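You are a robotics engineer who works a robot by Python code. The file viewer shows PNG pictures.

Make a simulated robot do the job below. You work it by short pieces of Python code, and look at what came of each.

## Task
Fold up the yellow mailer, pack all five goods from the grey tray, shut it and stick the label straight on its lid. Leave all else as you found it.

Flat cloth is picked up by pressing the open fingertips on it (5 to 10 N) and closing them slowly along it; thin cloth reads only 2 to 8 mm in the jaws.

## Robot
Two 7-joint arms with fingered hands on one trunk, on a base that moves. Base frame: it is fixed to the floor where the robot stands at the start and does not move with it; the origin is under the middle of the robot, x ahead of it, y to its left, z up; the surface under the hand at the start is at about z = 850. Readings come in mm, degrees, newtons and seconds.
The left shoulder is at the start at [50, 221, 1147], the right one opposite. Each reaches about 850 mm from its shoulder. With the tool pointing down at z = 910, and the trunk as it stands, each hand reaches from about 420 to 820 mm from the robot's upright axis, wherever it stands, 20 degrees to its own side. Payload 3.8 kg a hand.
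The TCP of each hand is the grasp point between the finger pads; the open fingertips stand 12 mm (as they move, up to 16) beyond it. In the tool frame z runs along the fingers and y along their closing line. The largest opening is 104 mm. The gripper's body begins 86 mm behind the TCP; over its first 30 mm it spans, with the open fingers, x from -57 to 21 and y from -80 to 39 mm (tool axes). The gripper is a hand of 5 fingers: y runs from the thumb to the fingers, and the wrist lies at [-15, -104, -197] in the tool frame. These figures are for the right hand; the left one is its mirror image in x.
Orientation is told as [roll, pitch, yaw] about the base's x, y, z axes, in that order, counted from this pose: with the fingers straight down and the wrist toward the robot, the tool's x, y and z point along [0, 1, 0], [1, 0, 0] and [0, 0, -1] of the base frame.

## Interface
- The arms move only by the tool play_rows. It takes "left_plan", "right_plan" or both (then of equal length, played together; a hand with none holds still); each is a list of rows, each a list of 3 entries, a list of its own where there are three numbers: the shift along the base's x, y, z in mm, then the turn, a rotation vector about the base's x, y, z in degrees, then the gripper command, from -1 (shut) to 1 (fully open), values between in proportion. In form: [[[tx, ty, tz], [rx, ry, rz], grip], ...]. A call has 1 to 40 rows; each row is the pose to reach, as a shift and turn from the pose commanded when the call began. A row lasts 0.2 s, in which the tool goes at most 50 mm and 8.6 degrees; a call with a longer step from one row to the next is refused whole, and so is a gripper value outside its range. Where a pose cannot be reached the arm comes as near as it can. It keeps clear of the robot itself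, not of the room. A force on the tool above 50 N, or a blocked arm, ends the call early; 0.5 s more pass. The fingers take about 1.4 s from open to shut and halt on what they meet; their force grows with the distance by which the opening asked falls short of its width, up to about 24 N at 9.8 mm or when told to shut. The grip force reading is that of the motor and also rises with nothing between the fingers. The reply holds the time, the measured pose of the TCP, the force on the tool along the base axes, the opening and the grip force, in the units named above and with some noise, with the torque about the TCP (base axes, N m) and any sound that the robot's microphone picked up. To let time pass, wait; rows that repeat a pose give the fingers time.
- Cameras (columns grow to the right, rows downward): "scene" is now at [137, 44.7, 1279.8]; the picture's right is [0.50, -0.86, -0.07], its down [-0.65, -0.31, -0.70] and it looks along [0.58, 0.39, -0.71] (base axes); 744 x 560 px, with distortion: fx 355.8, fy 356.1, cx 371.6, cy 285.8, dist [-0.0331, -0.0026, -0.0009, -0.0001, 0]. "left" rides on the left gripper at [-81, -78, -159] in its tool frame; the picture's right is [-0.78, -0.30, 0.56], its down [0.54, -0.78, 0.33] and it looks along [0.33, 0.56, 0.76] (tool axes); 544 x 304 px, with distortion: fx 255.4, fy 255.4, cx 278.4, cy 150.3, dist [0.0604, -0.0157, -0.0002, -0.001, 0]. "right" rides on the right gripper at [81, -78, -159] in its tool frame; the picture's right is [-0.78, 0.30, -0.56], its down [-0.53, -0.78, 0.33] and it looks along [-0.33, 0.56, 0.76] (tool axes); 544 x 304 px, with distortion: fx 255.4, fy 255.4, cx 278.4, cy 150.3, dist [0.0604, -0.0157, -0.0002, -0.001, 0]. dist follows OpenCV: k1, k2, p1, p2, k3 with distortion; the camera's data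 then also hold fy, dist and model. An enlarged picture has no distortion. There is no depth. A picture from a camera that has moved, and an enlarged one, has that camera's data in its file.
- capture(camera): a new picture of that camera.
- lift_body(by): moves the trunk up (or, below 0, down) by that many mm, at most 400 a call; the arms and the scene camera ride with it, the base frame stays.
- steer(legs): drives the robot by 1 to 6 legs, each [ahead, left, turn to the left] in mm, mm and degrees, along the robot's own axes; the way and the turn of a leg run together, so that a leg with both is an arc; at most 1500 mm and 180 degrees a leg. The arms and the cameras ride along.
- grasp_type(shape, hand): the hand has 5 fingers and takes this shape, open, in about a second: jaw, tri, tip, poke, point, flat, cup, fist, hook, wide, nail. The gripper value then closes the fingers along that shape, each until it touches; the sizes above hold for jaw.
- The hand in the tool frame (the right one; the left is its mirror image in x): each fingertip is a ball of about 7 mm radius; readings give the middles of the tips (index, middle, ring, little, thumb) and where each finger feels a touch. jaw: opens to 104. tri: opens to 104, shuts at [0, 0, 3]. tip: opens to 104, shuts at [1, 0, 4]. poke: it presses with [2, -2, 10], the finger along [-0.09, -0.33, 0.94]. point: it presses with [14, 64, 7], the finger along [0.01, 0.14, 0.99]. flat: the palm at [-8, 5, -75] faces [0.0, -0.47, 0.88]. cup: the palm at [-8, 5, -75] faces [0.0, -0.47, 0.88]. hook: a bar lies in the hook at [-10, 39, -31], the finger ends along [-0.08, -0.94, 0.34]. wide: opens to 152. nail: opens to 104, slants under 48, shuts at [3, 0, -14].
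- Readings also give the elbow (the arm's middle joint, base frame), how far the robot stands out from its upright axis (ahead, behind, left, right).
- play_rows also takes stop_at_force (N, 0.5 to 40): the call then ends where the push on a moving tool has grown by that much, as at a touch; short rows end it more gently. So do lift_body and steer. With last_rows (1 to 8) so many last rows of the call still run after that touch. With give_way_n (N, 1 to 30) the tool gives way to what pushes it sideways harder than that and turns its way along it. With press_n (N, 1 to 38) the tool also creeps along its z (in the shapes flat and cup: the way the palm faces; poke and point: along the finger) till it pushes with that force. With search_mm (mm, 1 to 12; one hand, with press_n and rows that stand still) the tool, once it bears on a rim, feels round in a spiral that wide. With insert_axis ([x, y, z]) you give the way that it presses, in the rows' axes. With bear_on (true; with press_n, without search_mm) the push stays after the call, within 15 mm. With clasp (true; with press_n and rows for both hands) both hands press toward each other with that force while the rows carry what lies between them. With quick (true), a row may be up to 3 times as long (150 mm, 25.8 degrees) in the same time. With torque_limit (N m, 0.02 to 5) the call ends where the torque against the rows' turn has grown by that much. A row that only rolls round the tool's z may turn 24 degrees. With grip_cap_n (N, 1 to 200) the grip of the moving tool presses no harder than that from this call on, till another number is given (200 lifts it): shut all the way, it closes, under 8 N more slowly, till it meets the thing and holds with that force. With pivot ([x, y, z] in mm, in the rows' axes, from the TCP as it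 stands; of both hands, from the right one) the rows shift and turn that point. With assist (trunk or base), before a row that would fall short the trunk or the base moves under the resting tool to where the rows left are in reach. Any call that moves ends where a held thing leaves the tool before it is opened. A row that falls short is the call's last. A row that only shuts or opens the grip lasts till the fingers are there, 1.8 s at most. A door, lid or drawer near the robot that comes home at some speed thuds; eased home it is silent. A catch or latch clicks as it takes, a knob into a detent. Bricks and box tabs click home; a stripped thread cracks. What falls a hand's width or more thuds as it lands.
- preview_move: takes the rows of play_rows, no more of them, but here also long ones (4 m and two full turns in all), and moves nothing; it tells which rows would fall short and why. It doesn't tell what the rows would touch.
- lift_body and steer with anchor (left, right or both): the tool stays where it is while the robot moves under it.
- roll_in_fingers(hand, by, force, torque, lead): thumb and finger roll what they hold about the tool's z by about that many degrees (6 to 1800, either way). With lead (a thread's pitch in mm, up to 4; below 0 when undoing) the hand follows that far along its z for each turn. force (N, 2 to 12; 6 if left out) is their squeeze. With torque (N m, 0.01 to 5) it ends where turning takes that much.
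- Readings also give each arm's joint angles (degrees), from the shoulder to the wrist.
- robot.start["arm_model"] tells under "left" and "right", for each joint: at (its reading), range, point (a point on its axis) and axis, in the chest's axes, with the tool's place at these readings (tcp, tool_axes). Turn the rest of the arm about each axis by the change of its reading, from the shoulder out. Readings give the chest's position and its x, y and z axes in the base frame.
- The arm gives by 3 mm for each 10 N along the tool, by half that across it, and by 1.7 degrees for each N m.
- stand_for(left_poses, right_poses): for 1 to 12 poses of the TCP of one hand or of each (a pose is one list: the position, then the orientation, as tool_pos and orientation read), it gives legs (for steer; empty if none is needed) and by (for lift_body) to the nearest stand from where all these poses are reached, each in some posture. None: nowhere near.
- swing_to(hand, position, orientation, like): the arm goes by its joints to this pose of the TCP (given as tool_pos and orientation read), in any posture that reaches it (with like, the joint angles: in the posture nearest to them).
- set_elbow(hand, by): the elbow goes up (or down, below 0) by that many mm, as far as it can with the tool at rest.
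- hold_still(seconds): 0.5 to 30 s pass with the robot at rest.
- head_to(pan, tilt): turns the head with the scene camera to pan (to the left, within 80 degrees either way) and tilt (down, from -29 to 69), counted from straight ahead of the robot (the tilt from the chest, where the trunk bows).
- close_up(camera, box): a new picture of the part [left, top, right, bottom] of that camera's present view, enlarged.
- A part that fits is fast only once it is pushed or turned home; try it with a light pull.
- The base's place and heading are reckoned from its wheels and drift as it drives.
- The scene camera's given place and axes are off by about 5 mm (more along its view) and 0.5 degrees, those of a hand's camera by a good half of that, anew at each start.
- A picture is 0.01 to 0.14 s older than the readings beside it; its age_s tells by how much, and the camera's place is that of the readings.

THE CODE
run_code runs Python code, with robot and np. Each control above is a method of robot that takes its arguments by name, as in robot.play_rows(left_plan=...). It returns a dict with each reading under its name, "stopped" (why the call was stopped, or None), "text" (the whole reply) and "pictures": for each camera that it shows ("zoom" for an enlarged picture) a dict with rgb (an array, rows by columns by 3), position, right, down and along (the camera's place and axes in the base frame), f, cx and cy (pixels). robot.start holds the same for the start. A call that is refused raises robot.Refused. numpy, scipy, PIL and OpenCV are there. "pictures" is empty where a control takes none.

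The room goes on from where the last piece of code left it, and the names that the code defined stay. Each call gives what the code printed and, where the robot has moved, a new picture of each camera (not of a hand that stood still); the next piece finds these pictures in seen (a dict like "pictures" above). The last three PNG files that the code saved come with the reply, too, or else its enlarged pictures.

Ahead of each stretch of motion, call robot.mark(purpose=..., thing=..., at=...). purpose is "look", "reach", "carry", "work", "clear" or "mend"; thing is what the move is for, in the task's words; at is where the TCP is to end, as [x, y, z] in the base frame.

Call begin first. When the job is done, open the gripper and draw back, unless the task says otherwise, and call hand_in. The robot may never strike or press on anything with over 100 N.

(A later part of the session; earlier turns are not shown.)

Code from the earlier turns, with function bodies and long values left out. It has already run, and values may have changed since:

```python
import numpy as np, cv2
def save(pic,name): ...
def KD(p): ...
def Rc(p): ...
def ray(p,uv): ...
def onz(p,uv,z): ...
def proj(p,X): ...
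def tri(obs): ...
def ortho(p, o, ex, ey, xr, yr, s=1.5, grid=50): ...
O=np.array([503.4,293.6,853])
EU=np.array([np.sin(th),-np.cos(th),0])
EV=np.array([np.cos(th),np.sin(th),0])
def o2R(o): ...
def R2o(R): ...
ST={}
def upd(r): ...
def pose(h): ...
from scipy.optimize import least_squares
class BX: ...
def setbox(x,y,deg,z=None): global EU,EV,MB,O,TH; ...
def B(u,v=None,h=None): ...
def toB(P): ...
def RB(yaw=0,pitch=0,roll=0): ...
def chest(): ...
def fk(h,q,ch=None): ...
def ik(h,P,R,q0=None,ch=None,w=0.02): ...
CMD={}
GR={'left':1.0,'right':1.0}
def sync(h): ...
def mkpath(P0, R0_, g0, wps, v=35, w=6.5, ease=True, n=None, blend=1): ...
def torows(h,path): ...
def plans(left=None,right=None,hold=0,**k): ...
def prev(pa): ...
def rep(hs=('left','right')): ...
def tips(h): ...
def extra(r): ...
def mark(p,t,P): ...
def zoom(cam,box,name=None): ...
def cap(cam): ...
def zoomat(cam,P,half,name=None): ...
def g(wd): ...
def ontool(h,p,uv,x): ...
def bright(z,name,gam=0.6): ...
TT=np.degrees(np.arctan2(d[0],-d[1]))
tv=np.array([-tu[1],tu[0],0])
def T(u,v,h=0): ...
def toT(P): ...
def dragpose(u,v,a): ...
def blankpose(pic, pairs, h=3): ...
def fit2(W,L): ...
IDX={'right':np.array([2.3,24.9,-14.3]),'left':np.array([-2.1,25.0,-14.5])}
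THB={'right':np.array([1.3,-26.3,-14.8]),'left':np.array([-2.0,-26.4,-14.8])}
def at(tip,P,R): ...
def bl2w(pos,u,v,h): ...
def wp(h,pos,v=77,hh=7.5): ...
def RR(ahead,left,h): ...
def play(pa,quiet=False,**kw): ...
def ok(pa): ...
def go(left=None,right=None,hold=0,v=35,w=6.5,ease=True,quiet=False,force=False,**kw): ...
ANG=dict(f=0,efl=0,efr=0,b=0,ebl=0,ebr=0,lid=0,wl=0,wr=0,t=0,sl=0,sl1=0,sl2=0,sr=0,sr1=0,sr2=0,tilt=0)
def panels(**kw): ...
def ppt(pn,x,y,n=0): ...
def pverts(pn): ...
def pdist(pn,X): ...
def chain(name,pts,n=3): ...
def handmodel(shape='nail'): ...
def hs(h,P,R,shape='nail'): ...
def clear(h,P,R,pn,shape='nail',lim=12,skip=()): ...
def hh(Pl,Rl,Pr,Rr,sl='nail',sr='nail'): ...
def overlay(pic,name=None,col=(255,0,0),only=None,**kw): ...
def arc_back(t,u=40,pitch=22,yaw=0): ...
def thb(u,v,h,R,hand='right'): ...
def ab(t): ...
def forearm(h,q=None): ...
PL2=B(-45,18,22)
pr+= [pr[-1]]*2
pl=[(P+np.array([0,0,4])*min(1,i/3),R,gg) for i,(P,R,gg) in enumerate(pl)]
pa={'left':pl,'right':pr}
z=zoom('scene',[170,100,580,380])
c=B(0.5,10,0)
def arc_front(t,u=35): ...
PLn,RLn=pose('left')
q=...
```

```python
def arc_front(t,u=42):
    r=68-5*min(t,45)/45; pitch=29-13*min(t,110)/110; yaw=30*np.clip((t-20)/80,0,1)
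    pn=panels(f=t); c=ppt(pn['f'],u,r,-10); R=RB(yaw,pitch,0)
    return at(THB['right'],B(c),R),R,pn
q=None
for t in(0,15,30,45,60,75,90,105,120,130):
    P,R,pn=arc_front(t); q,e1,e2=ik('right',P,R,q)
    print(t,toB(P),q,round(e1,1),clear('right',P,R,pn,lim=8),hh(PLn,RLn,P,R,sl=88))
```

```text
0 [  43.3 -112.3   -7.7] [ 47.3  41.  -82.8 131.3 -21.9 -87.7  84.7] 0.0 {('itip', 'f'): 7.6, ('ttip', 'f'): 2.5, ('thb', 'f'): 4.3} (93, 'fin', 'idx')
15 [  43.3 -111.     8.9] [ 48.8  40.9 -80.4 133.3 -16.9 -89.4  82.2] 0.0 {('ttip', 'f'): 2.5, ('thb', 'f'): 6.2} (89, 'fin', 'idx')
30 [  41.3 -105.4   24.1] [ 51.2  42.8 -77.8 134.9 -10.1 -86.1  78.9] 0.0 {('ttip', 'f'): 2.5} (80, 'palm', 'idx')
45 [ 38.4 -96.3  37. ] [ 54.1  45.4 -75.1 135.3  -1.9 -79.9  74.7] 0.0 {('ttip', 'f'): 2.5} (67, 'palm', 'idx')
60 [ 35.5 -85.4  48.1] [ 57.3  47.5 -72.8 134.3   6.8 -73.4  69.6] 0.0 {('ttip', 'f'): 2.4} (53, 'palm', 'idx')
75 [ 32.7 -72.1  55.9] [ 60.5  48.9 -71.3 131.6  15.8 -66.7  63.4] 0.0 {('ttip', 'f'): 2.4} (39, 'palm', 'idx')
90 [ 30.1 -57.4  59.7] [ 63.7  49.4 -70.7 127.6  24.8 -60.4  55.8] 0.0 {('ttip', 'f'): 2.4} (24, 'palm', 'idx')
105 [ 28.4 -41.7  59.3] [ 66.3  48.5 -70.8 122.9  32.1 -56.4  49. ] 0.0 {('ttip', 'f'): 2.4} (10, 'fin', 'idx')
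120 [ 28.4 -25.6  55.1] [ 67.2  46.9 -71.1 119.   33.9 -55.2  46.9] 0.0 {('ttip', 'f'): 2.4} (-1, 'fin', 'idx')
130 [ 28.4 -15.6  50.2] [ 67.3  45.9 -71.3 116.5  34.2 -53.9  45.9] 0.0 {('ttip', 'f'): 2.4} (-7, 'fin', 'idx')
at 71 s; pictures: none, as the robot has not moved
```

```python
def arc_front(t,u=75,n=-10):
    r=68-5*min(t,45)/45; pitch=29-11*min(t,110)/110; yaw=14*np.clip((t-20)/80,0,1)
    pn=panels(f=t); c=ppt(pn['f'],u,r,n); R=RB(yaw,pitch,0)
    return at(THB['right'],B(c),R),R,pn
for t in(90,105,120,130):
    P,R,pn=arc_front(t); print(t,hh(PLn,RLn,P,R,sl=88))
af=lambda t,**k: arc_front(t,**k)[:2]+(None,)
mark('work','yellow mailer',af(118)[0])
go(right=[af(0,n=-12)]+[af(t) for t in(8,20,32,45,58,70,82,94,106,118)],v=12,hold=3)
z=zoom('scene',[200,170,560,400]); overlay(z,'a.png',f=118)
go(right=[af(t) for t in(105,92,80)],v=14,hold=2)
z=zoom('scene',[200,170,560,400]); overlay(z,'b.png',f=90)
```

```text
90 (58, 'fin', 'idx')
105 (47, 'fin', 'idx')
120 (42, 'fin', 'idx')
130 (39, 'fin', 'idx')
  > left_mean force: [0.46, 0.47, 20.66]
  > left_still pressing with: 20
  > left_touch: [[-1.0, 42.9, 11.0], -, -, -, [-2.7, -53.5, 11.0]]
  > right_mean force: [-3.57, -0.86, -0.46]
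  > right_touch: [-, -, -, -, [-1.8, -19.9, -7.6]]
  > right joints allow a turn about the tool's z of: [60.0, -220.0]
right uvh [ 66.6 -26.9  60.9] ypr [14.  18.4 -0.1] F [-0.7 -3.5  0.6] w 35.8 gf 0.1 q [63, 49, -69, 125, 21, -67, 63]
  > left_mean force: [-0.02, 0.58, 21.11]
  > left_still pressing with: 20
  > left_touch: [[-1.1, 42.4, 12.2], -, -, -, [-3.3, -53.4, 10.8]]
  > right_mean force: [-0.81, -0.48, -0.29]
  > right_touch: [-, -, -, -, [0.3, -20.0, -12.2]]
  > right joints allow a turn about the tool's z of: [50.0, -250.0]
right uvh [ 70.  -66.6  59.2] ypr [10.7 21.6 -0.4] F [ 0.2 -0.9  0. ] w 35.9 gf 0.1 q [58, 51, -70, 134, 11, -74, 70]
at 77 s; pictures: scene, right, left, a.png, b.png
```

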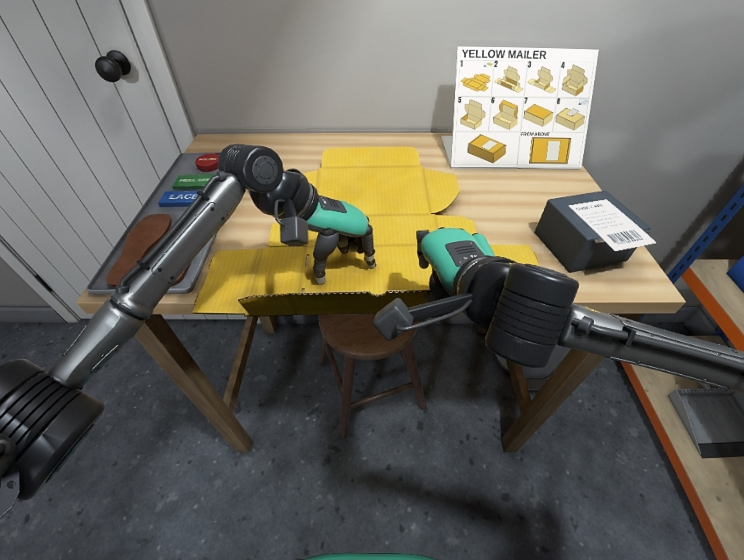

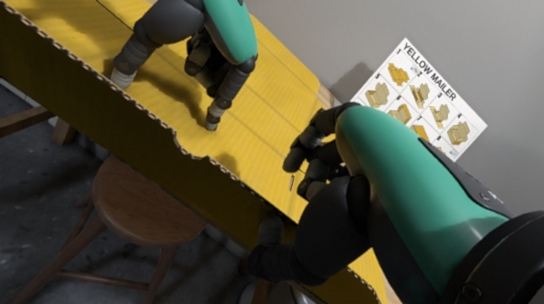

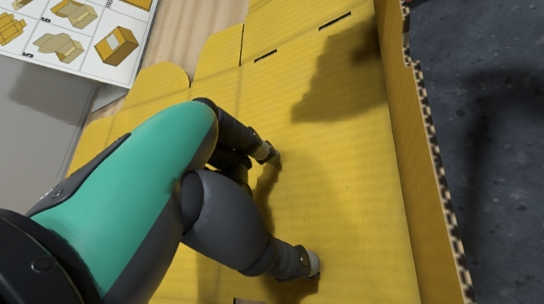

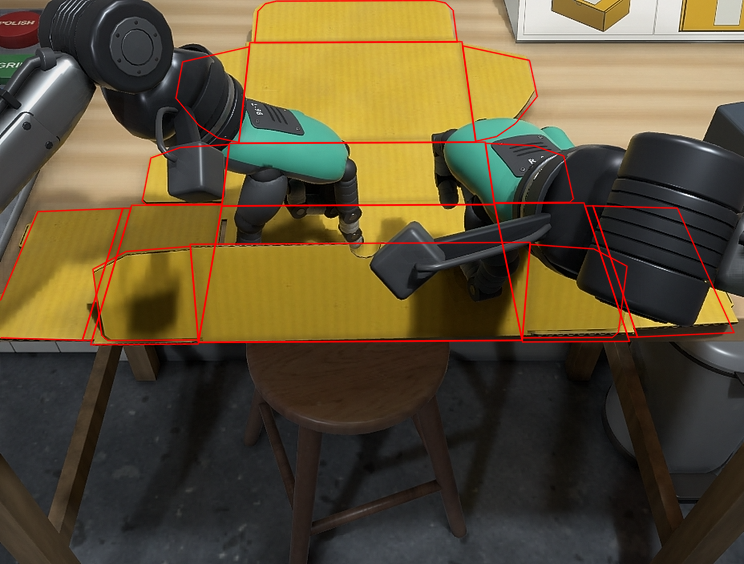

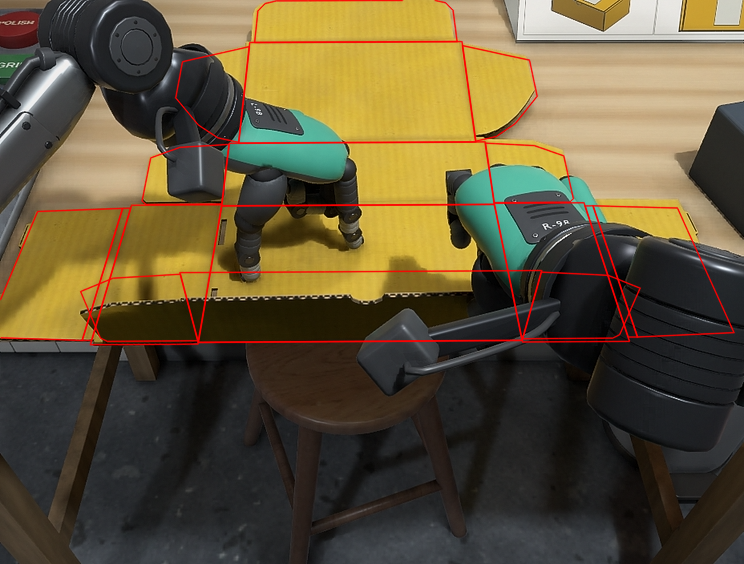

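```python
mark('work','yellow mailer',B(-55,42,12))
go(right=[af(t) for t in(65,52)],v=14,quiet=True)
z=zoom('scene',[200,170,560,400]); overlay(z,'a.png',f=58)
sync('left'); GR['left']=g(88)
Pn=pose('left')[0]
go(left=[(Pn+[0,0,24],None,None,14),(B(-52,42,30),RB(-82,0,0),None,20),(B(-52,42,22),None,None,10)],quiet=True)
go(left=[(None,None,None)],hold=5,press_n=18,bear_on=True); print(tips('left')[[0,4]])
PLn,RLn=pose('left')
def arc_front(t,u=75,n=-10):
    r=68-5*min(t,45)/45-5*np.clip((t-100)/40,0,1); pitch=29-11*min(t,110)/110; yaw=14*np.clip((t-20)/80,0,1)
    pn=panels(f=t); c=ppt(pn['f'],u,r,n); R=RB(yaw,pitch,0)
    return at(THB['right'],B(c),R),R,pn
for t in(120,135,150,160,168):
    P,R,pn=arc_front(t); print(t,toB(P),clear('right',P,R,pn,lim=8),clear('left',PLn,RLn,pn,shape=88,lim=15,skip=('base',)),hh(PLn,RLn,P,R,sl=88))
```

```text
> left_still pressing with: 20
  > left_touch: [[-1.5, 43.1, 12.4], -, -, -, [-3.1, -54.0, 10.9]]
  > right joints allow a turn about the tool's z of: [80.0, -270.0]
  > left joints allow a turn about the tool's z of: [80.0, -130.0]
  > stopped in row 5 (left hand): the held thing left the tool; the commanded pose is now the measured one
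STOPPED stopped in row 5 (left hand): the held thing left the tool; the commanded pose is now the measured one
  > left_mean force: [0.49, -0.77, 10.61]
  > left_still pressing with: 18
  > left_touch: [[-2.5, 59.2, 9.3], -, -, -, [-1.7, -58.6, 9.4]]
  > right_mean force: [-0.14, -0.11, -0.41]
  > left joints allow a turn about the tool's z of: [80.0, -130.0]
left uvh [-41.1  11.1  12.4] ypr [-67.7  -0.2  -0. ] F [ 1.4 -1.  17.6] w 89.2 gf 0.1 q [52, 21, -38, 86, 61, -79, -30]
[[  9.1  31.5   9. ]
 [-91.1  -8.5   9.2]]
120 [ 69.1 -23.9  53.9] {('ttip', 'f'): 2.4} {('thb', 'f'): 14.6, ('itip', 'b'): 13.4} (40, 'fin', 'idx')
135 [ 69.1 -11.1  45.1] {('ttip', 'f'): 2.4} {('thb', 'f'): -0.3, ('itip', 'b'): 13.4} (34, 'fin', 'idx')
150 [69.1 -0.2 34.2] {('ttip', 'f'): 2.5} {('thb', 'f'): -7.7, ('itip', 'b'): 13.4} (29, 'fin', 'idx')
160 [69.1  5.6 25.8] {('ttip', 'f'): 2.5, ('thb', 'f'): 6.4} {('ttip', 'f'): 8.0, ('thb', 'f'): -3.7, ('itip', 'b'): 13.4} (28, 'fin', 'idx')
168 [69.1  9.2 18.4] {('ttip', 'f'): 2.5, ('thb', 'f'): 5.0} {('ttip', 'f'): -1.2, ('thb', 'f'): 6.1, ('itip', 'b'): 13.4} (29, 'fin', 'idx')
at 82 s; pictures: scene, right, left, a.png
```

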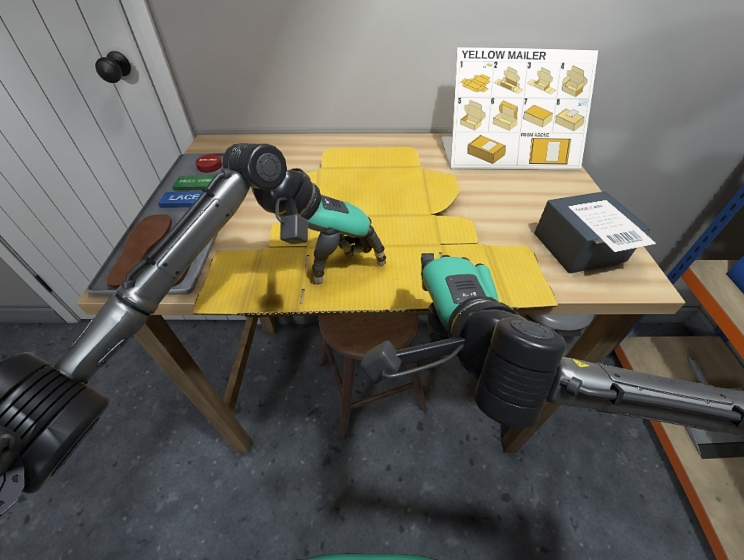

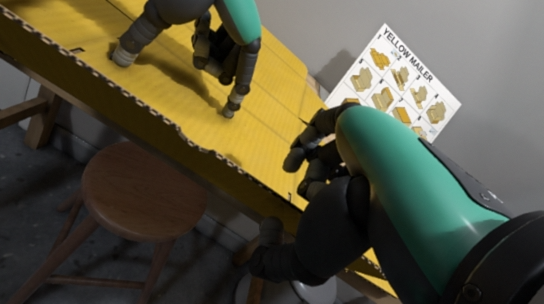

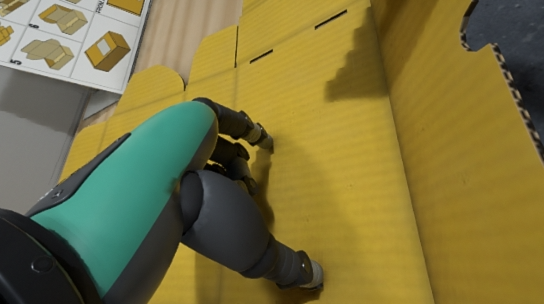

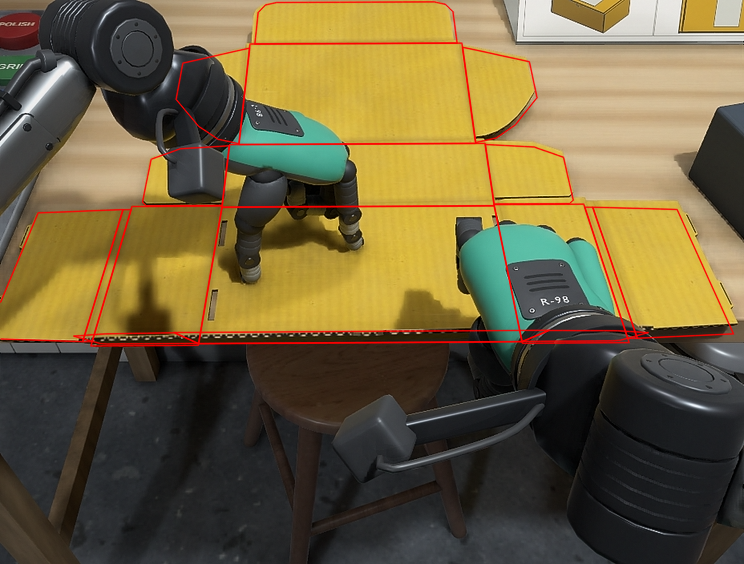

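```python
_go=go
def go(*a,**k):
    r=_go(*a,**k)
    if (r['stopped'] and 'stop_at_force' not in k) or 'out of reach' in r['text']: raise RuntimeError('unexpected stop')
    return r
sync('left'); GR['left']=g(88)
Pn=pose('left')[0]
mark('mend','yellow mailer',B(-52,42,12))
go(left=[(Pn+[0,0,22],None,1.0,14),(B(-52,42,31),RB(-82,0,0),None,20),(B(-52,42,24),None,None,10)],quiet=True)
go(left=[(None,None,None)],hold=5,press_n=18,bear_on=True); print(tips('left')[[0,4]])
PLn,RLn=pose('left')
for t in(120,135,150,160,168):
    P,R,pn=arc_front(t); print(t,toB(P),clear('left',PLn,RLn,pn,shape=98,lim=15,skip=('base',)),hh(PLn,RLn,P,R,sl=98))
```

```text
> left joints allow a turn about the tool's z of: [40.0, -160.0]
  > left_mean force: [-1.02, 1.08, 13.45]
  > left_still pressing with: 18
  > left_touch: [[-0.5, 58.3, 6.5], -, -, -, [0.5, -61.0, 5.7]]
  > right_mean force: [0.2, -0.07, -0.07]
  > left joints allow a turn about the tool's z of: [40.0, -170.0]
left uvh [-54.7  41.9   9.1] ypr [-81.7   0.3   0.1] F [-1.9  0.3 20.1] w 104.2 gf 0.1 q [60, 16, -37, 68, 70, -82, -52]
[[   2.6   49.7    7. ]
 [-114.9   32.9    8.5]]
120 [ 69.1 -23.9  53.9] {('itip', 'b'): -0.6, ('ttip', 'sl'): 1.4} (54, 'fin', 'idx')
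135 [ 69.1 -11.1  45.1] {('itip', 'b'): -0.6, ('ttip', 'sl'): 1.4} (45, 'fin', 'idx')
150 [69.1 -0.2 34.2] {('itip', 'b'): -0.6, ('ttip', 'sl'): 1.4} (37, 'fin', 'idx')
160 [69.1  5.6 25.8] {('itip', 'b'): -0.6, ('ttip', 'sl'): 1.4} (34, 'fin', 'idx')
168 [69.1  9.2 18.4] {('itip', 'b'): -0.6, ('ttip', 'sl'): 1.4} (33, 'fin', 'idx')
at 85 s; pictures: scene, left
```

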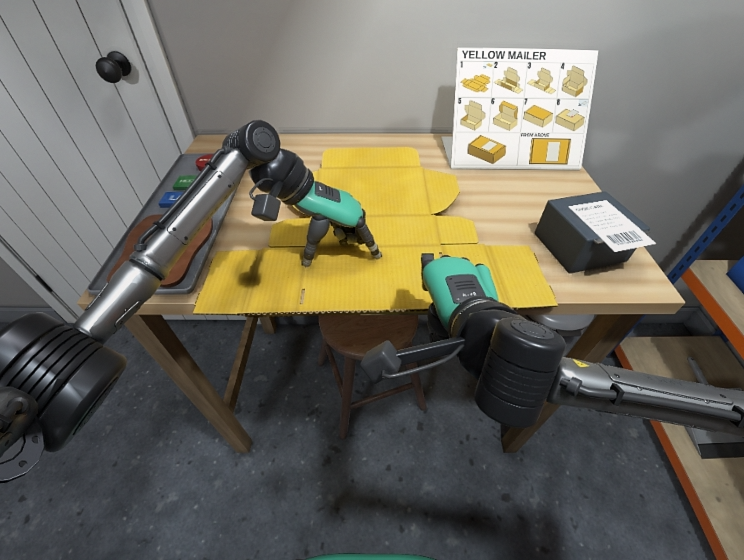

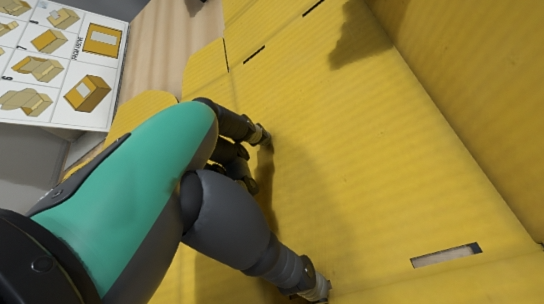

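```python
af=lambda t,**k: arc_front(t,**k)[:2]+(None,)
mark('work','yellow mailer',af(160)[0])
go(right=[af(t) for t in(65,80,95,110,122,134,146,154,160)],v=14,hold=4)
z=zoom('scene',[200,170,560,400]); overlay(z,'a.png',f=158)
r=upd(robot.hold_still(seconds=1.5)); extra(r)
go(right=[af(t) for t in(146,130,114,98,82)],v=16,hold=3)
z=zoom('scene',[200,170,560,400]); overlay(z,'b.png',f=85)
```

```text
> left_mean force: [1.66, 2.65, 16.98]
  > left_still pressing with: 18
  > left_touch: [[1.1, 60.2, 5.3], -, -, -, [1.5, -64.0, 7.6]]
  > right_mean force: [-8.3, -4.03, 15.68]
  > right_touch: [-, -, -, -, [-2.5, -19.2, -9.5]]
  > right joints allow a turn about the tool's z of: [80.0, -220.0]
right uvh [67.9  2.5 35.6] ypr [14.3 18.2 -0.4] F [ 1.7 -7.1 17.1] w 36.4 gf 0.0 q [63, 46, -70, 116, 20, -62, 61]
  > left_mean force: [3.26, 2.55, 17.5]
  > left_still pressing with: 18
  > left_touch: [[-0.8, 57.6, 7.3], -, -, -, [2.0, -63.9, 5.9]]
  > right_mean force: [-4.91, -4.1, 17.55]
  > right_touch: [-, -, -, -, [-1.5, -19.6, -7.6]]
  > left_mean force: [-0.04, 2.93, 17.86]
  > left_still pressing with: 18
  > left_touch: [[-0.3, 59.0, 7.0], -, -, -, [1.2, -65.6, 5.4]]
  > right_mean force: [0.19, -0.14, 0.05]
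  > right joints allow a turn about the tool's z of: [50.0, -240.0]
right uvh [ 69.1 -62.8  60.4] ypr [11.  21.1 -0.4] F [-0.4  0.8  0.5] w 36.8 gf 0.0 q [60, 51, -70, 133, 12, -73, 70]
at 94 s; pictures: scene, right, left, a.png, b.png
```

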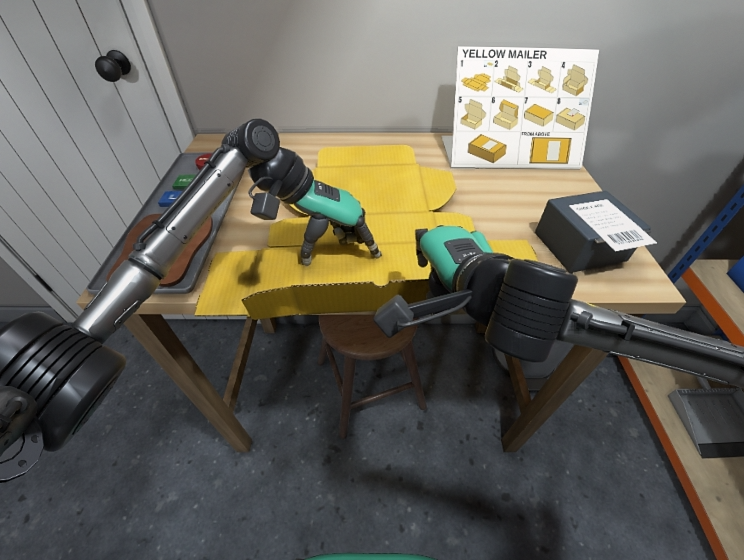

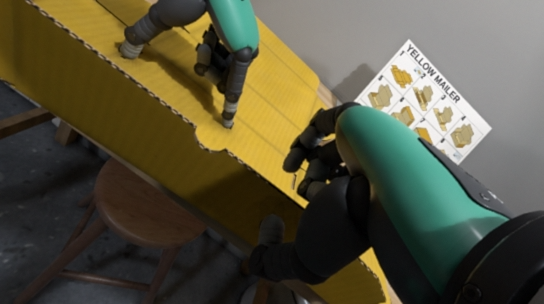

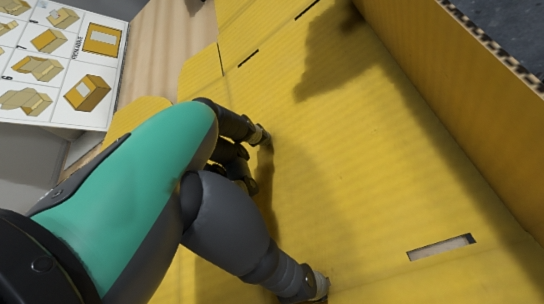

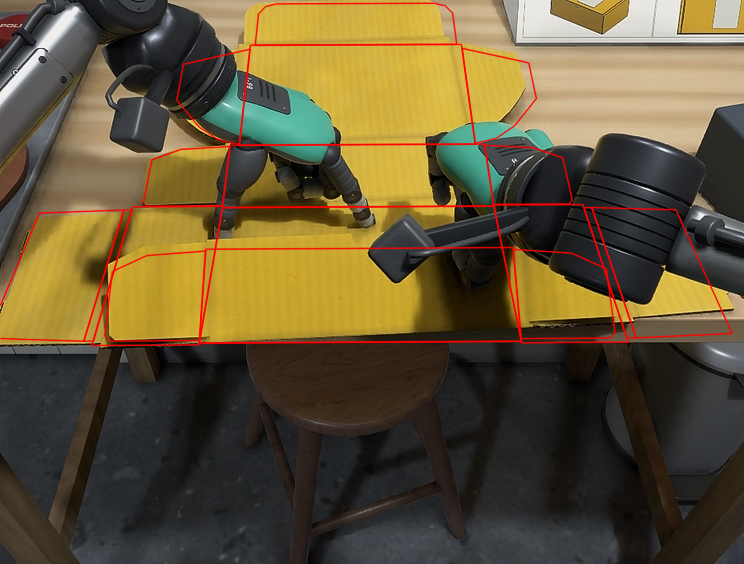

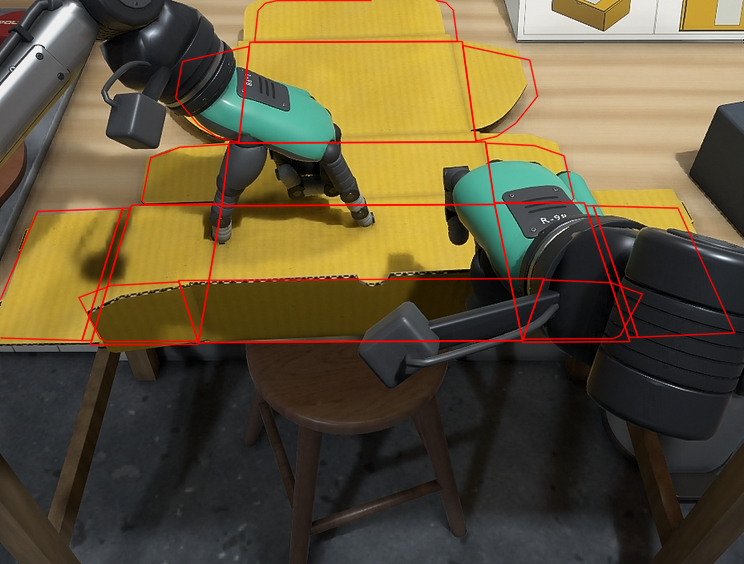

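```python
h5=r'''
def fix(p):
    p=dict(p); t=np.radians(ST['robot x, y, heading'][2]); p['position']=np.array(p['position'],float)-2*np.array([np.sin(t),-np.cos(t),0])-[0,0,3]; return p
def zs(box,name=None): return fix(zoom('scene',box,name))
def fitbox(obs,free,posefree=True,apply=True):
    # obs: (pic,(px,py),panel,(x,y))
    x0=np.array([O[0],O[1],TH]+[ANG[k] for k in free],float)
    def f(x):
        setbox(*(x[:3] if posefree else x0[:3])); pn=panels(**dict(zip(free,x[3:])))
        return np.concatenate([(proj(p,B(ppt(pn[k],*xy)))-np.array(uv))/p['f']*np.linalg.norm(O-p['position']) for p,uv,k,xy in obs]+[(x-x0)*0.01])
    s=least_squares(f,x0); res=f(s.x)[:2*len(obs)].reshape(-1,2)
    print('centre T',toT(O),'ang',round(TH-TT,1),dict(zip(free,s.x[3:].round(1).tolist())),'res mm',np.linalg.norm(res,axis=1))
    if apply: ANG.update(zip(free,s.x[3:].tolist()))
    else: setbox(*x0[:3])
'''
open('h5.py','w').write(h5); exec(h5)
z=zs([180,130,580,400],'a.png')
zl=cap('left'); save(cv2.resize(zl['rgb'],None,fx=2,fy=2,interpolation=cv2.INTER_CUBIC),'b.png')
```

```text
at 97 s; pictures: a.png, b.png
```

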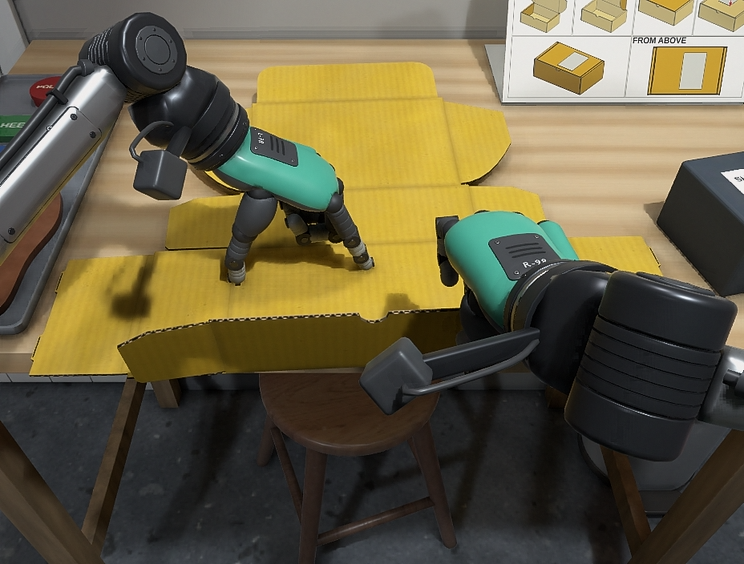

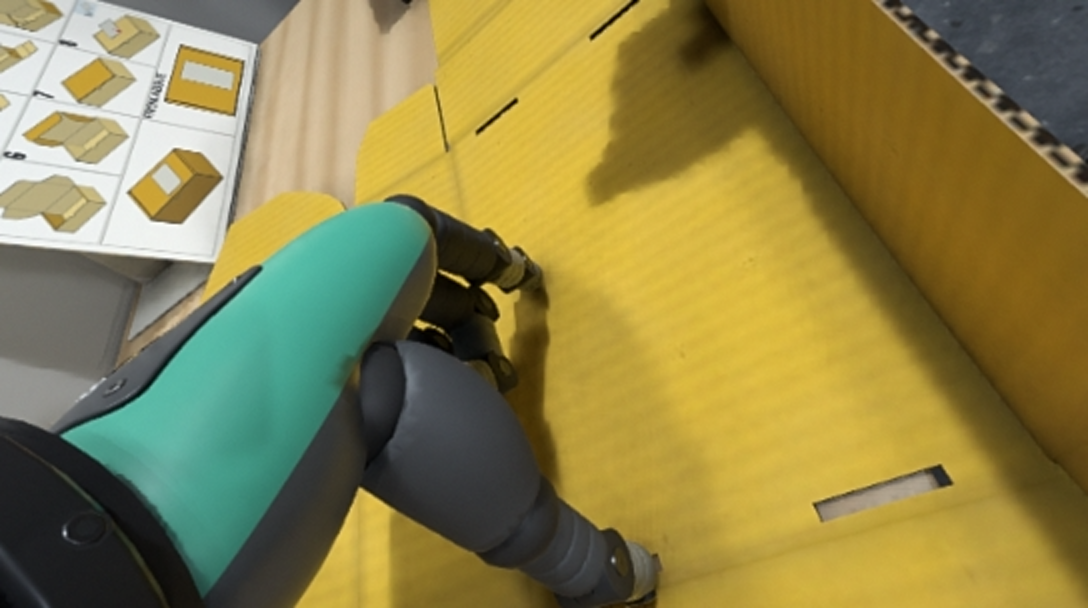

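```python
obs=[(z,(30,374),'sl2',(-68.5,72.5)),(z,(70,259),'sl2',(68.5,72.5)),(z,(644,237),'sr2',(68.5,72.5)),(z,(441,98),'lid',(110,143.5)),(z,(461,184),'lid',(110,0)),(z,(503,111),'wr',(114,66)),(z,(511,142),'wr',(61,66)),(z,(210,321),'f',(-118.7,75)),(z,(117,346),'efl',(57,70)),(z,(374,313),'f',(0,75))]
fitbox(obs,['f','b','efl','lid'])
overlay(z,'a.png')
print('table edge in box frame',toB(T(-280,3)),toB(T(0,3)),toB(T(280,3)))
```

```text
centre T [11.4 62.2  0. ] ang 3.8 {'f': 81.1, 'b': 9.3, 'efl': -5.5, 'lid': -2.0} res mm [0.3 0.4 2.6 1.4 0.3 0.7 1.2 0.6 0.1 0.8]
table edge in box frame [-294.7  -39.9    0. ] [-15.3 -58.3   0. ] [264.1 -76.7   0. ]
at 97 s; pictures: a.png
```

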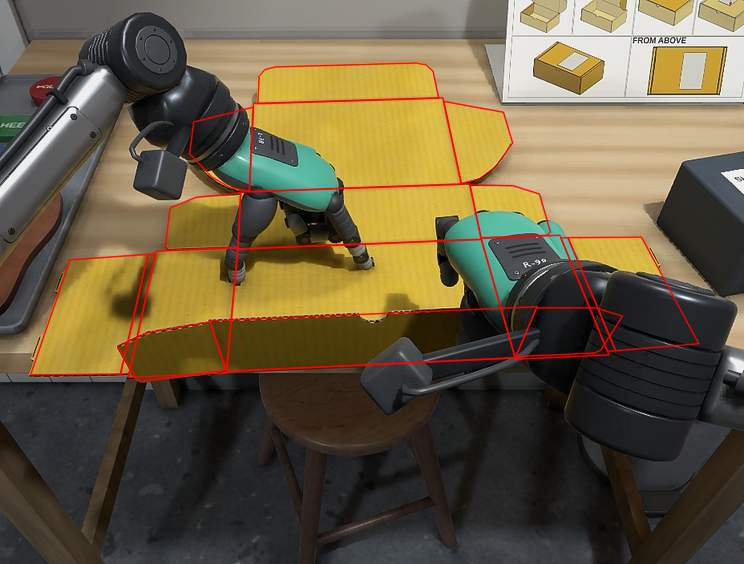

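```python
def pl6(P,R): return [float(x) for x in list(P)+list(R2o(R))]
def arc_lid(t,lid=0,u=140,e=8,pitch=-16,yaw=0):
    pn=panels(b=t,lid=lid); yy=137-23*(u-110)/66
    c=ppt(pn['lid'],u,yy-e,-9.5); R=RB(yaw,pitch,0)
    return at(IDX['right'],B(c),R),R,pn
PH,RH=B(-238,14,6),RB(-25,0,0)
rp=[pl6(*arc_lid(8,e=-14)[:2]),pl6(*arc_lid(45,pitch=0)[:2]),pl6(*arc_lid(90,pitch=0)[:2]),pl6(*arc_lid(140,pitch=0)[:2])]
r=robot.stand_for(left_poses=[pl6(PH,RH)],right_poses=rp); print(r['text'])
r=robot.stand_for(right_poses=rp[:1]); print(r['text'])
for dv in(0,80,110,140):
    c,C=chest(); ch=(c+dv*tv,C)
    print(dv)
    q=None
    for t,e,p in((8,-14,-16),(45,8,0),(90,8,0),(120,8,0),(145,8,0),(145,8,-20)):
        P,R,pn=arc_lid(t,e=e,pitch=p); q,e1,e2=ik('right',P,R,q,ch); print('  ',t,toB(P),q,round(e1,1))
    q,e1,e2=ik('left',PH,RH,None,ch); print('   L',q,round(e1,1))
```

```text
legs: [[150.0, 0.0, 0.0], [0.0, 0.0, 15.0]]
by: -200.0
legs: [[225.0, 0.0, 0.0]]
by: -100.0
0
   8 [142.3 261.4  16.2] [ 86.9  -1.8 -43.3  10.9  37.7 -51.3   8.5] 55.9
   45 [142.3 193.2 118.3] [ 84.5   8.8 -43.8  40.4  36.  -69.7  16.8] 0.0
   90 [142.3  59.1 181.7] [ 72.1  27.5 -39.2  91.6  39.3 -95.4  32.6] 0.0
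   120 [142.3 -38.9 160.6] [  60.    37.4  -35.1  117.    41.9 -102.3   42.2] 0.0
   145 [ 142.3 -103.5  107. ] [ 46.2  45.8 -33.8 132.4  39.6 -99.2  49. ] 0.0
   145 [ 142.3 -106.9  116.4] [  58.6   38.6  -37.1  116.4   55.5 -113.    46.8] 0.0
   L [ 28.9  29.6  -9.6 105.3  38.1 -81.6  -3.2] 0.0
80
   8 [142.3 261.4  16.2] [ 87.9  -2.3 -44.5  11.   40.2 -62.9   7.6] 13.9
   45 [142.3 193.2 118.3] [ 70.7  21.8 -41.8  76.8  34.5 -83.6  28.4] 0.0
   90 [142.3  59.1 181.7] [  64.1   33.2  -34.8  111.8   41.  -104.2   39.9] 0.0
   120 [142.3 -38.9 160.6] [  52.3   41.   -29.6  134.1   44.  -110.1   49. ] 0.0
   145 [ 142.3 -103.5  107. ] [  47.    50.7  -35.4  142.    46.9 -105.2   57.4] 15.6
   145 [ 142.3 -106.9  116.4] [  55.4   48.3  -37.3  133.7   64.1 -113.    58.9] 0.0
   L [ 13.   22.    2.7 123.3  32.9 -89.8  -7.5] 0.0
110
   8 [142.3 261.4  16.2] [ 86.1   0.2 -48.4  17.4  43.5 -69.1  10. ] 0.2
   45 [142.3 193.2 118.3] [ 68.6  26.7 -43.6  86.3  36.8 -86.1  33.1] 0.0
   90 [142.3  59.1 181.7] [  63.7   37.5  -36.   118.6   44.6 -105.3   44.7] 0.0
   120 [142.3 -38.9 160.6] [  52.5   45.5  -30.4  140.1   48.1 -110.3   54.4] 0.0
   145 [ 142.3 -103.5  107. ] [  60.2   56.   -47.1  142.    56.7 -103.2   64.8] 28.8
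   145 [ 142.3 -106.9  116.4] [  60.8   56.   -43.4  139.8   70.5 -107.8   65.4] 0.0
   L [  7.5  18.2   6.4 129.5  31.3 -92.3 -10.1] 0.0
140
   8 [142.3 261.4  16.2] [ 78.   13.5 -55.2  46.8  47.6 -77.1  22.1] 0.0
   45 [142.3 193.2 118.3] [ 70.   33.7 -49.7  94.9  41.9 -86.   40. ] 0.0
   90 [142.3  59.1 181.7] [  67.7   45.2  -41.7  125.1   51.7 -102.9   52.4] 0.0
   120 [142.3 -38.9 160.6] [  65.2   54.9  -41.7  142.    59.7 -105.3   63.9] 8.8
   145 [ 142.3 -103.5  107. ] [ 95.2  61.9 -80.1 142.   70.8 -92.4  74.7] 41.4
   145 [ 142.3 -106.9  116.4] [102.3  66.1 -84.4 142.   84.6 -90.4  72.1] 8.0
   L [  2.1  14.2   9.7 135.4  29.9 -94.3 -13. ] 0.0
at 100 s; pictures: scene
```

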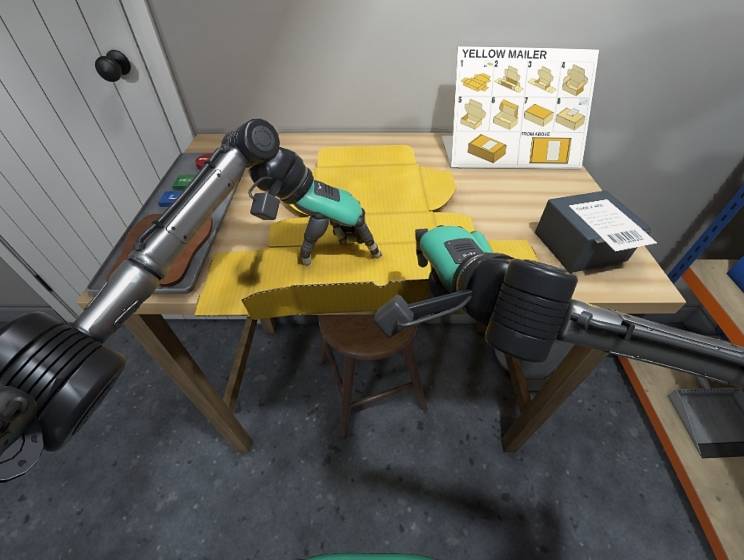

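```python
sc=cap('scene'); print('stool feet',toT(onz(sc,[(342,437),(423,409)],0)),'robot',toT(list(ST['robot x, y, heading'][:2])+[850]),ST['stands out'])
print('base front',[toT(onz(sc,(372,556),z)) for z in(150,300)])
PH,RH=B(-238,14,4),RB(-25,0,0)
for t in(60,90,110,130,140,150):
    print(t,clear('left',PH,RH,panels(b=t,lid=10),shape=70,lim=25,skip=('sl','sl1','sl2')))
for t,p in((8,-16),(20,-10),(45,0),(90,0),(120,-5),(135,-10)):
    P,R,pn=arc_lid(t,pitch=p); print(t,clear('right',P,R,pn,lim=10))
```

```text
stool feet [[ -98.9   91.8 -850. ]
 [ 194.1  195.1 -850. ]] robot [  11.8 -487.8    0. ] [651.0, 355.0, 364.0, 495.0]
base front [array([   8.1, -260.7, -700. ]), array([   8. , -271.7, -550. ])]
60 {}
90 {('fin', 'ebl'): 21.1}
110 {('fin', 'ebl'): 14.3}
130 {('fin', 'ebl'): 14.5, ('cam', 'wl'): 23.4}
140 {('itip', 'ebl'): 24.1, ('fin', 'ebl'): 14.8}
150 {('itip', 'ebl'): 22.4, ('fin', 'ebl'): 15.3}
8 {('itip', 'wr'): 2.4, ('idx', 'wr'): 3.1, ('ttip', 'wr'): 4.3, ('curl', 'wr'): 3.8}
20 {('itip', 'wr'): 2.4, ('idx', 'wr'): 4.1, ('ttip', 'wr'): 9.0, ('curl', 'wr'): 3.9}
45 {('itip', 'wr'): 2.4, ('idx', 'wr'): 6.6, ('curl', 'wr'): 3.9}
90 {('itip', 'wr'): 2.6, ('curl', 'wr'): 6.2}
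120 {('itip', 'wr'): 2.7}
135 {('itip', 'wr'): 2.7}
at 102 s; pictures: none, as the robot has not moved
```

```python
sync('left'); GR['left']=1.0
Pn=pose('left')[0]; Pr,Rr=pose('right')
mark('reach','yellow mailer',B(-238,14,20))
go(left=[(Pn+[0,0,28],None,None,16),(B(-150,25,55),RB(-50,0,0),g(85)),(B(-238,14,28),RH,g(70),25)],
   right=[(Pr+[0,0,45],None,None,20),(B(135,30,125),RB(0,-5,0),None)])
mark('reach','yellow mailer',B(142,260,20))
r=upd(robot.steer(legs=[[125,0,0]],anchor='left')); extra(r); sync('left'); sync('right'); rep(); print(toT(list(ST['robot x, y, heading'][:2])+[850]),ST['robot x, y, heading'])
r=upd(robot.head_to(pan=0,tilt=46))
z=zs([130,110,620,440]); overlay(z,'a.png')
```

```text
> left joints allow a turn about the tool's z of: [170.0, -80.0]
  > right joints allow a turn about the tool's z of: [120.0, -110.0]
left uvh [-238.3   12.2   16.3] ypr [-25.1  -0.3  -0.3] F [-1.3 -0.1  0.2] w 71.0 gf 0.0 q [34, 43, -20, 106, 48, -76, 6]
right uvh [130.8  30.6 125. ] ypr [ 0.3 -4.7  0. ] F [-0.2 -0.3  0.5] w 36.8 gf 0.0 q [79, 38, -60, 96, 53, -87, 45]
left uvh [-239.6   10.4   17.5] ypr [-25.2  -0.4  -0.3] F [0.6 0.6 0.1] w 70.8 gf 0.1 q [4, 56, -2, 134, 49, -72, 17]
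right uvh [139.8 154.  123.9] ypr [ 0.2 -4.9 -0.1] F [-0.4  0.1  0.3] w 36.8 gf 0.0 q [79, 38, -60, 96, 53, -86, 45]
[   8.9 -363.2    0. ] [-48.7, 135.6, 15.4]
at 110 s; pictures: scene, right, left, a.png
```

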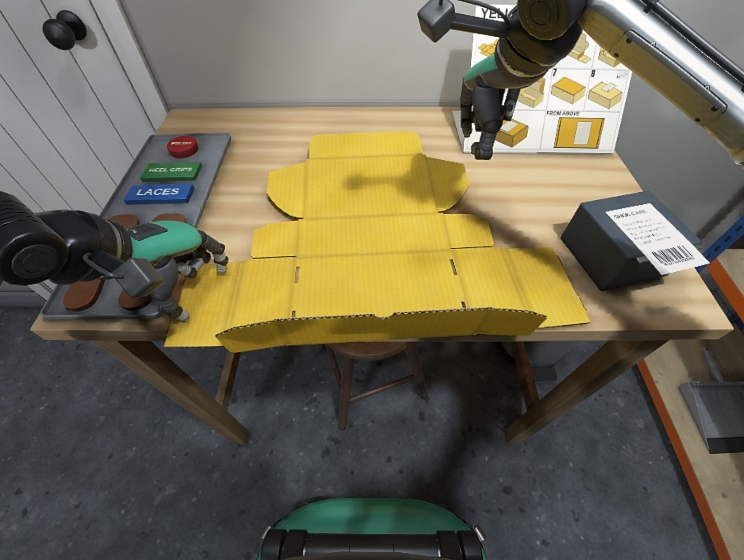

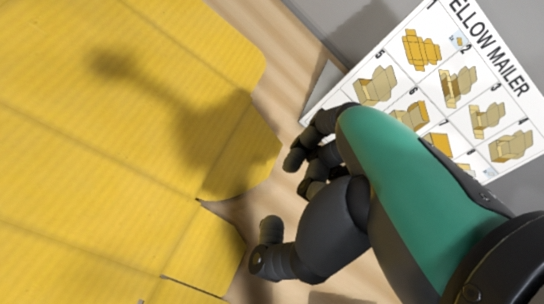

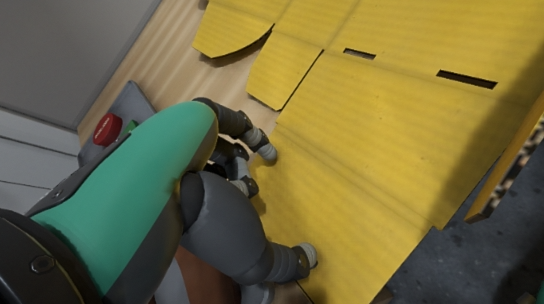

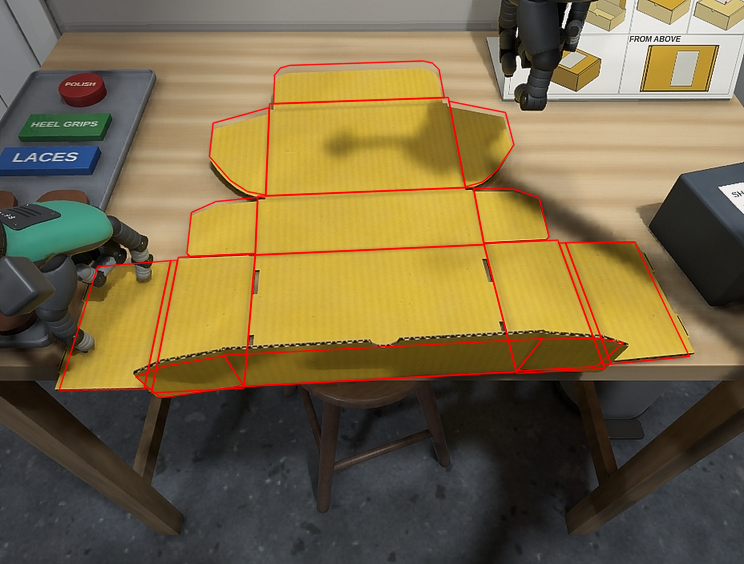

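```python
def unpress(h):
    P,R=pose(h); F=np.array(ST[h+'_wrist_force'],float); CMD[h]=(P-np.array([0,0,0.58*F[2]]),R)
mark('work','yellow mailer',B(-238,14,4))
go(left=[(B(-238,14,11),None,None)],v=10,quiet=True)
go(left=[(None,None,None)],hold=5,press_n=24,bear_on=True); print(tips('left')[[0,4]],toB(ST['left_elbow']))
z=zs([200,110,620,400],'a.png')
zr=zoom('right',[150,20,350,220],'b.png')
```

```text
> left_touch: [[-3.3, 43.6, 9.7], -, -, -, [-2.1, -46.9, 9.9]]
  > left joints allow a turn about the tool's z of: [200.0, -60.0]
  > left_mean force: [-2.99, 0.29, 20.45]
  > left_still pressing with: 24
  > left_touch: [[-2.9, 45.8, 10.9], -, -, -, [-0.6, -47.3, 10.3]]
  > right_mean force: [-0.09, -0.06, -0.11]
  > left joints allow a turn about the tool's z of: [200.0, -60.0]
left uvh [-235.9   12.2   13.2] ypr [-25.    0.3  -0.1] F [-2.2 -4.  22.4] w 70.8 gf 0.0 q [4, 55, -4, 133, 48, -72, 16]
[[-218.2   50.1    9.7]
 [-256.6  -26.7   11.2]] [-484.2 -331.   127.6]
at 112 s; pictures: scene, left, a.png, b.png
```

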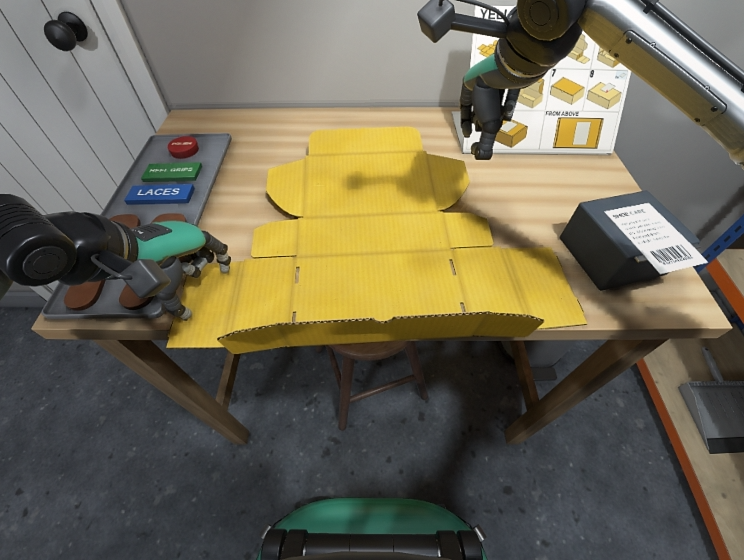

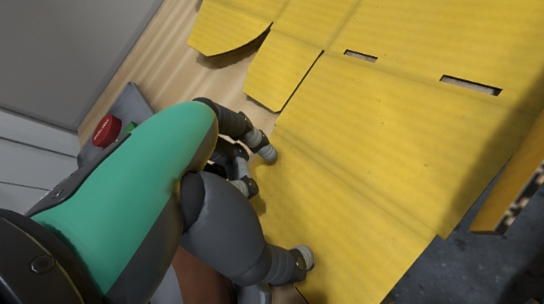

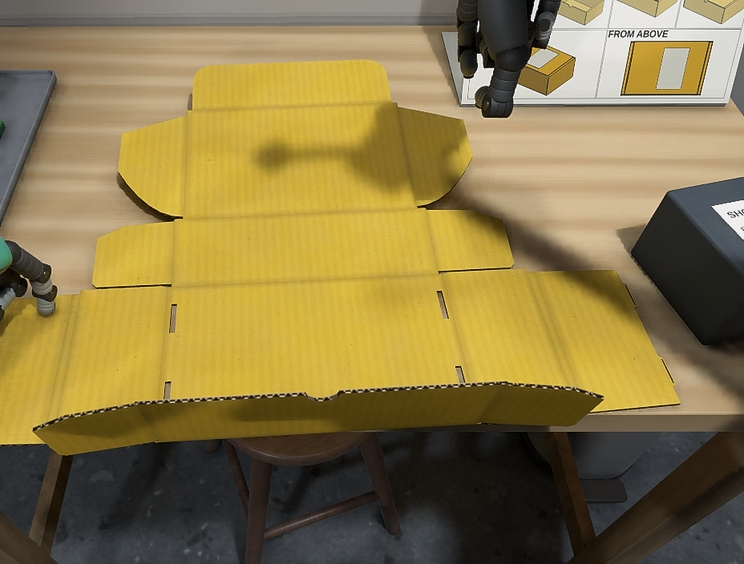

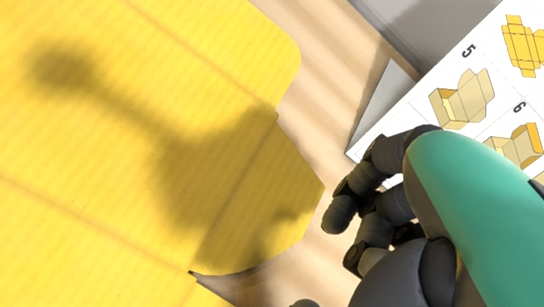

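```python
obs=[(z,(679,403),'sr2',(-68.5,72.5)),(z,(615,270),'sr2',(68.5,72.5)),(z,(397,103),'lid',(110,143.5)),(z,(416,207),'lid',(110,0)),(z,(464,121),'wr',(114,66)),(z,(472,156),'wr',(61,66)),(z,(122,134),'wl',(114,66)),(z,(183,218),'lid',(-110,0)),(z,(508,383),'f',(118.7,75)),(z,(33,430),'efl',(57,70)),(z,(603,396),'efr',(57,70)),(z,(322,394),'f',(0,75)),(z,(172,286),'base',(-118.7,74.5)),(z,(438,272),'base',(118.7,74.5)),(z,(80,291),'sl',(76,78.5)),
 (zr,(325,187),'wr',(114,66)),(zr,(279,113),'lid',(110,143.5)),(zr,(190,272),'lid',(110,0))]
fitbox(obs,['f','b','efl','efr','lid'])
overlay(z,'a.png')
print('wing corner tri',toB(tri([(z,(464,121)),(zr,(325,187))])[0]),ppt(panels()['wr'],114,66))
print('sheet corner',toB(onz(zr,(346,153),852)),toB(onz(z,(462,105),852)))
```

```text
centre T [11.8 62.1  0. ] ang 4.2 {'f': 79.8, 'b': 8.6, 'efl': -5.4, 'efr': -5.2, 'lid': -1.5} res mm [2.2 2.1 2.  0.4 2.5 0.9 0.9 0.3 0.5 0.1 0.5 1.4 0.8 0.5 1.7 3.4 3.6 2.4]
wing corner tri [178.4 267.2  21.6] [176.  261.8  27.9]
sheet corner [190.5 327.9   2. ] [196.6 326.    2. ]
at 112 s; pictures: a.png
```

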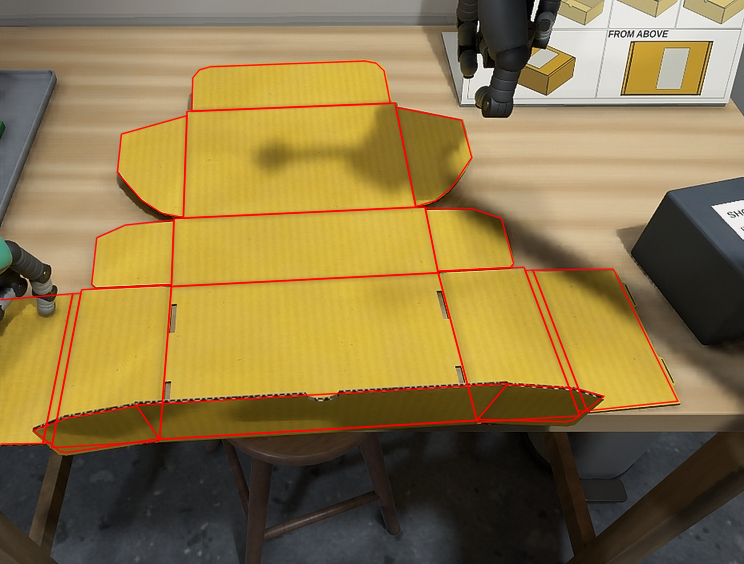

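```python
Rr=RB(0,-21,0)
def idx(u,v,h,R,hand='right'): return at(IDX[hand],B(u,v,h),R)
mark('reach','yellow mailer',idx(137,268,14,Rr))
go(right=[(idx(137,280,62,RB(0,-15,0)),RB(0,-15,0),None),(idx(137,295,32,Rr),Rr,None,20),(idx(137,293,14,Rr),None,None,12),(idx(137,268,14,Rr),None,None,10)],v=28)
print(tips('right')[[0,4]])
z=zoom('right',[200,90,380,250]); bright(z,'a.png')
```

```text
PREVIEW right hand would fall short: row 7, 8, 9 (row 7: the arm is stretched; short by 7.0 mm and 1.0 degrees; another posture of the arm reaches the last pose; with assist the robot looks for a place from which the rows are in reach)
right fingertips at the last pose, as now bent (base frame): [[659.0, 202.0, 865.0], [649.0, 187.0, 906.0], [653.0, 171.0, 915.0], [658.0, 161.0, 922.0], [614.0, 186.0, 885.0]]
Traceback (most recent call last):
  File "code51", line 5, in <module>
    go(right=[(idx(137,280,62,RB(0,-15,0)),RB(0,-15,0),None),(idx(137,295,32,Rr),Rr,None,20),(idx(137,293,14,Rr),None,None,12),(idx(137,268,14,Rr),None,None,10)],v=28)
    ~~^^^^^^^^^^^^^^^^^^^^^^^^^^^^^^^^^^^^^^^^^^^^^^^^^^^^^^^^^^^^^^^^^^^^^^^^^^^^^^^^^^^^^^^^^^^^^^^^^^^^^^^^^^^^^^^^^^^^^^^^^^^^^^^^^^^^^^^^^^^^^^^^^^^^^^^^^^^^^^^^^
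  File "code42", line 4, in go
    r=_go(*a,**k)
  File "code28", line 16, in go
    if not ok(pa) and not force: raise RuntimeError('not in reach')
                                 ^^^^^^^^^^^^^^^^^^^^^^^^^^^^^^^^^^
RuntimeError: not in reach
at 112 s; pictures: scene
```

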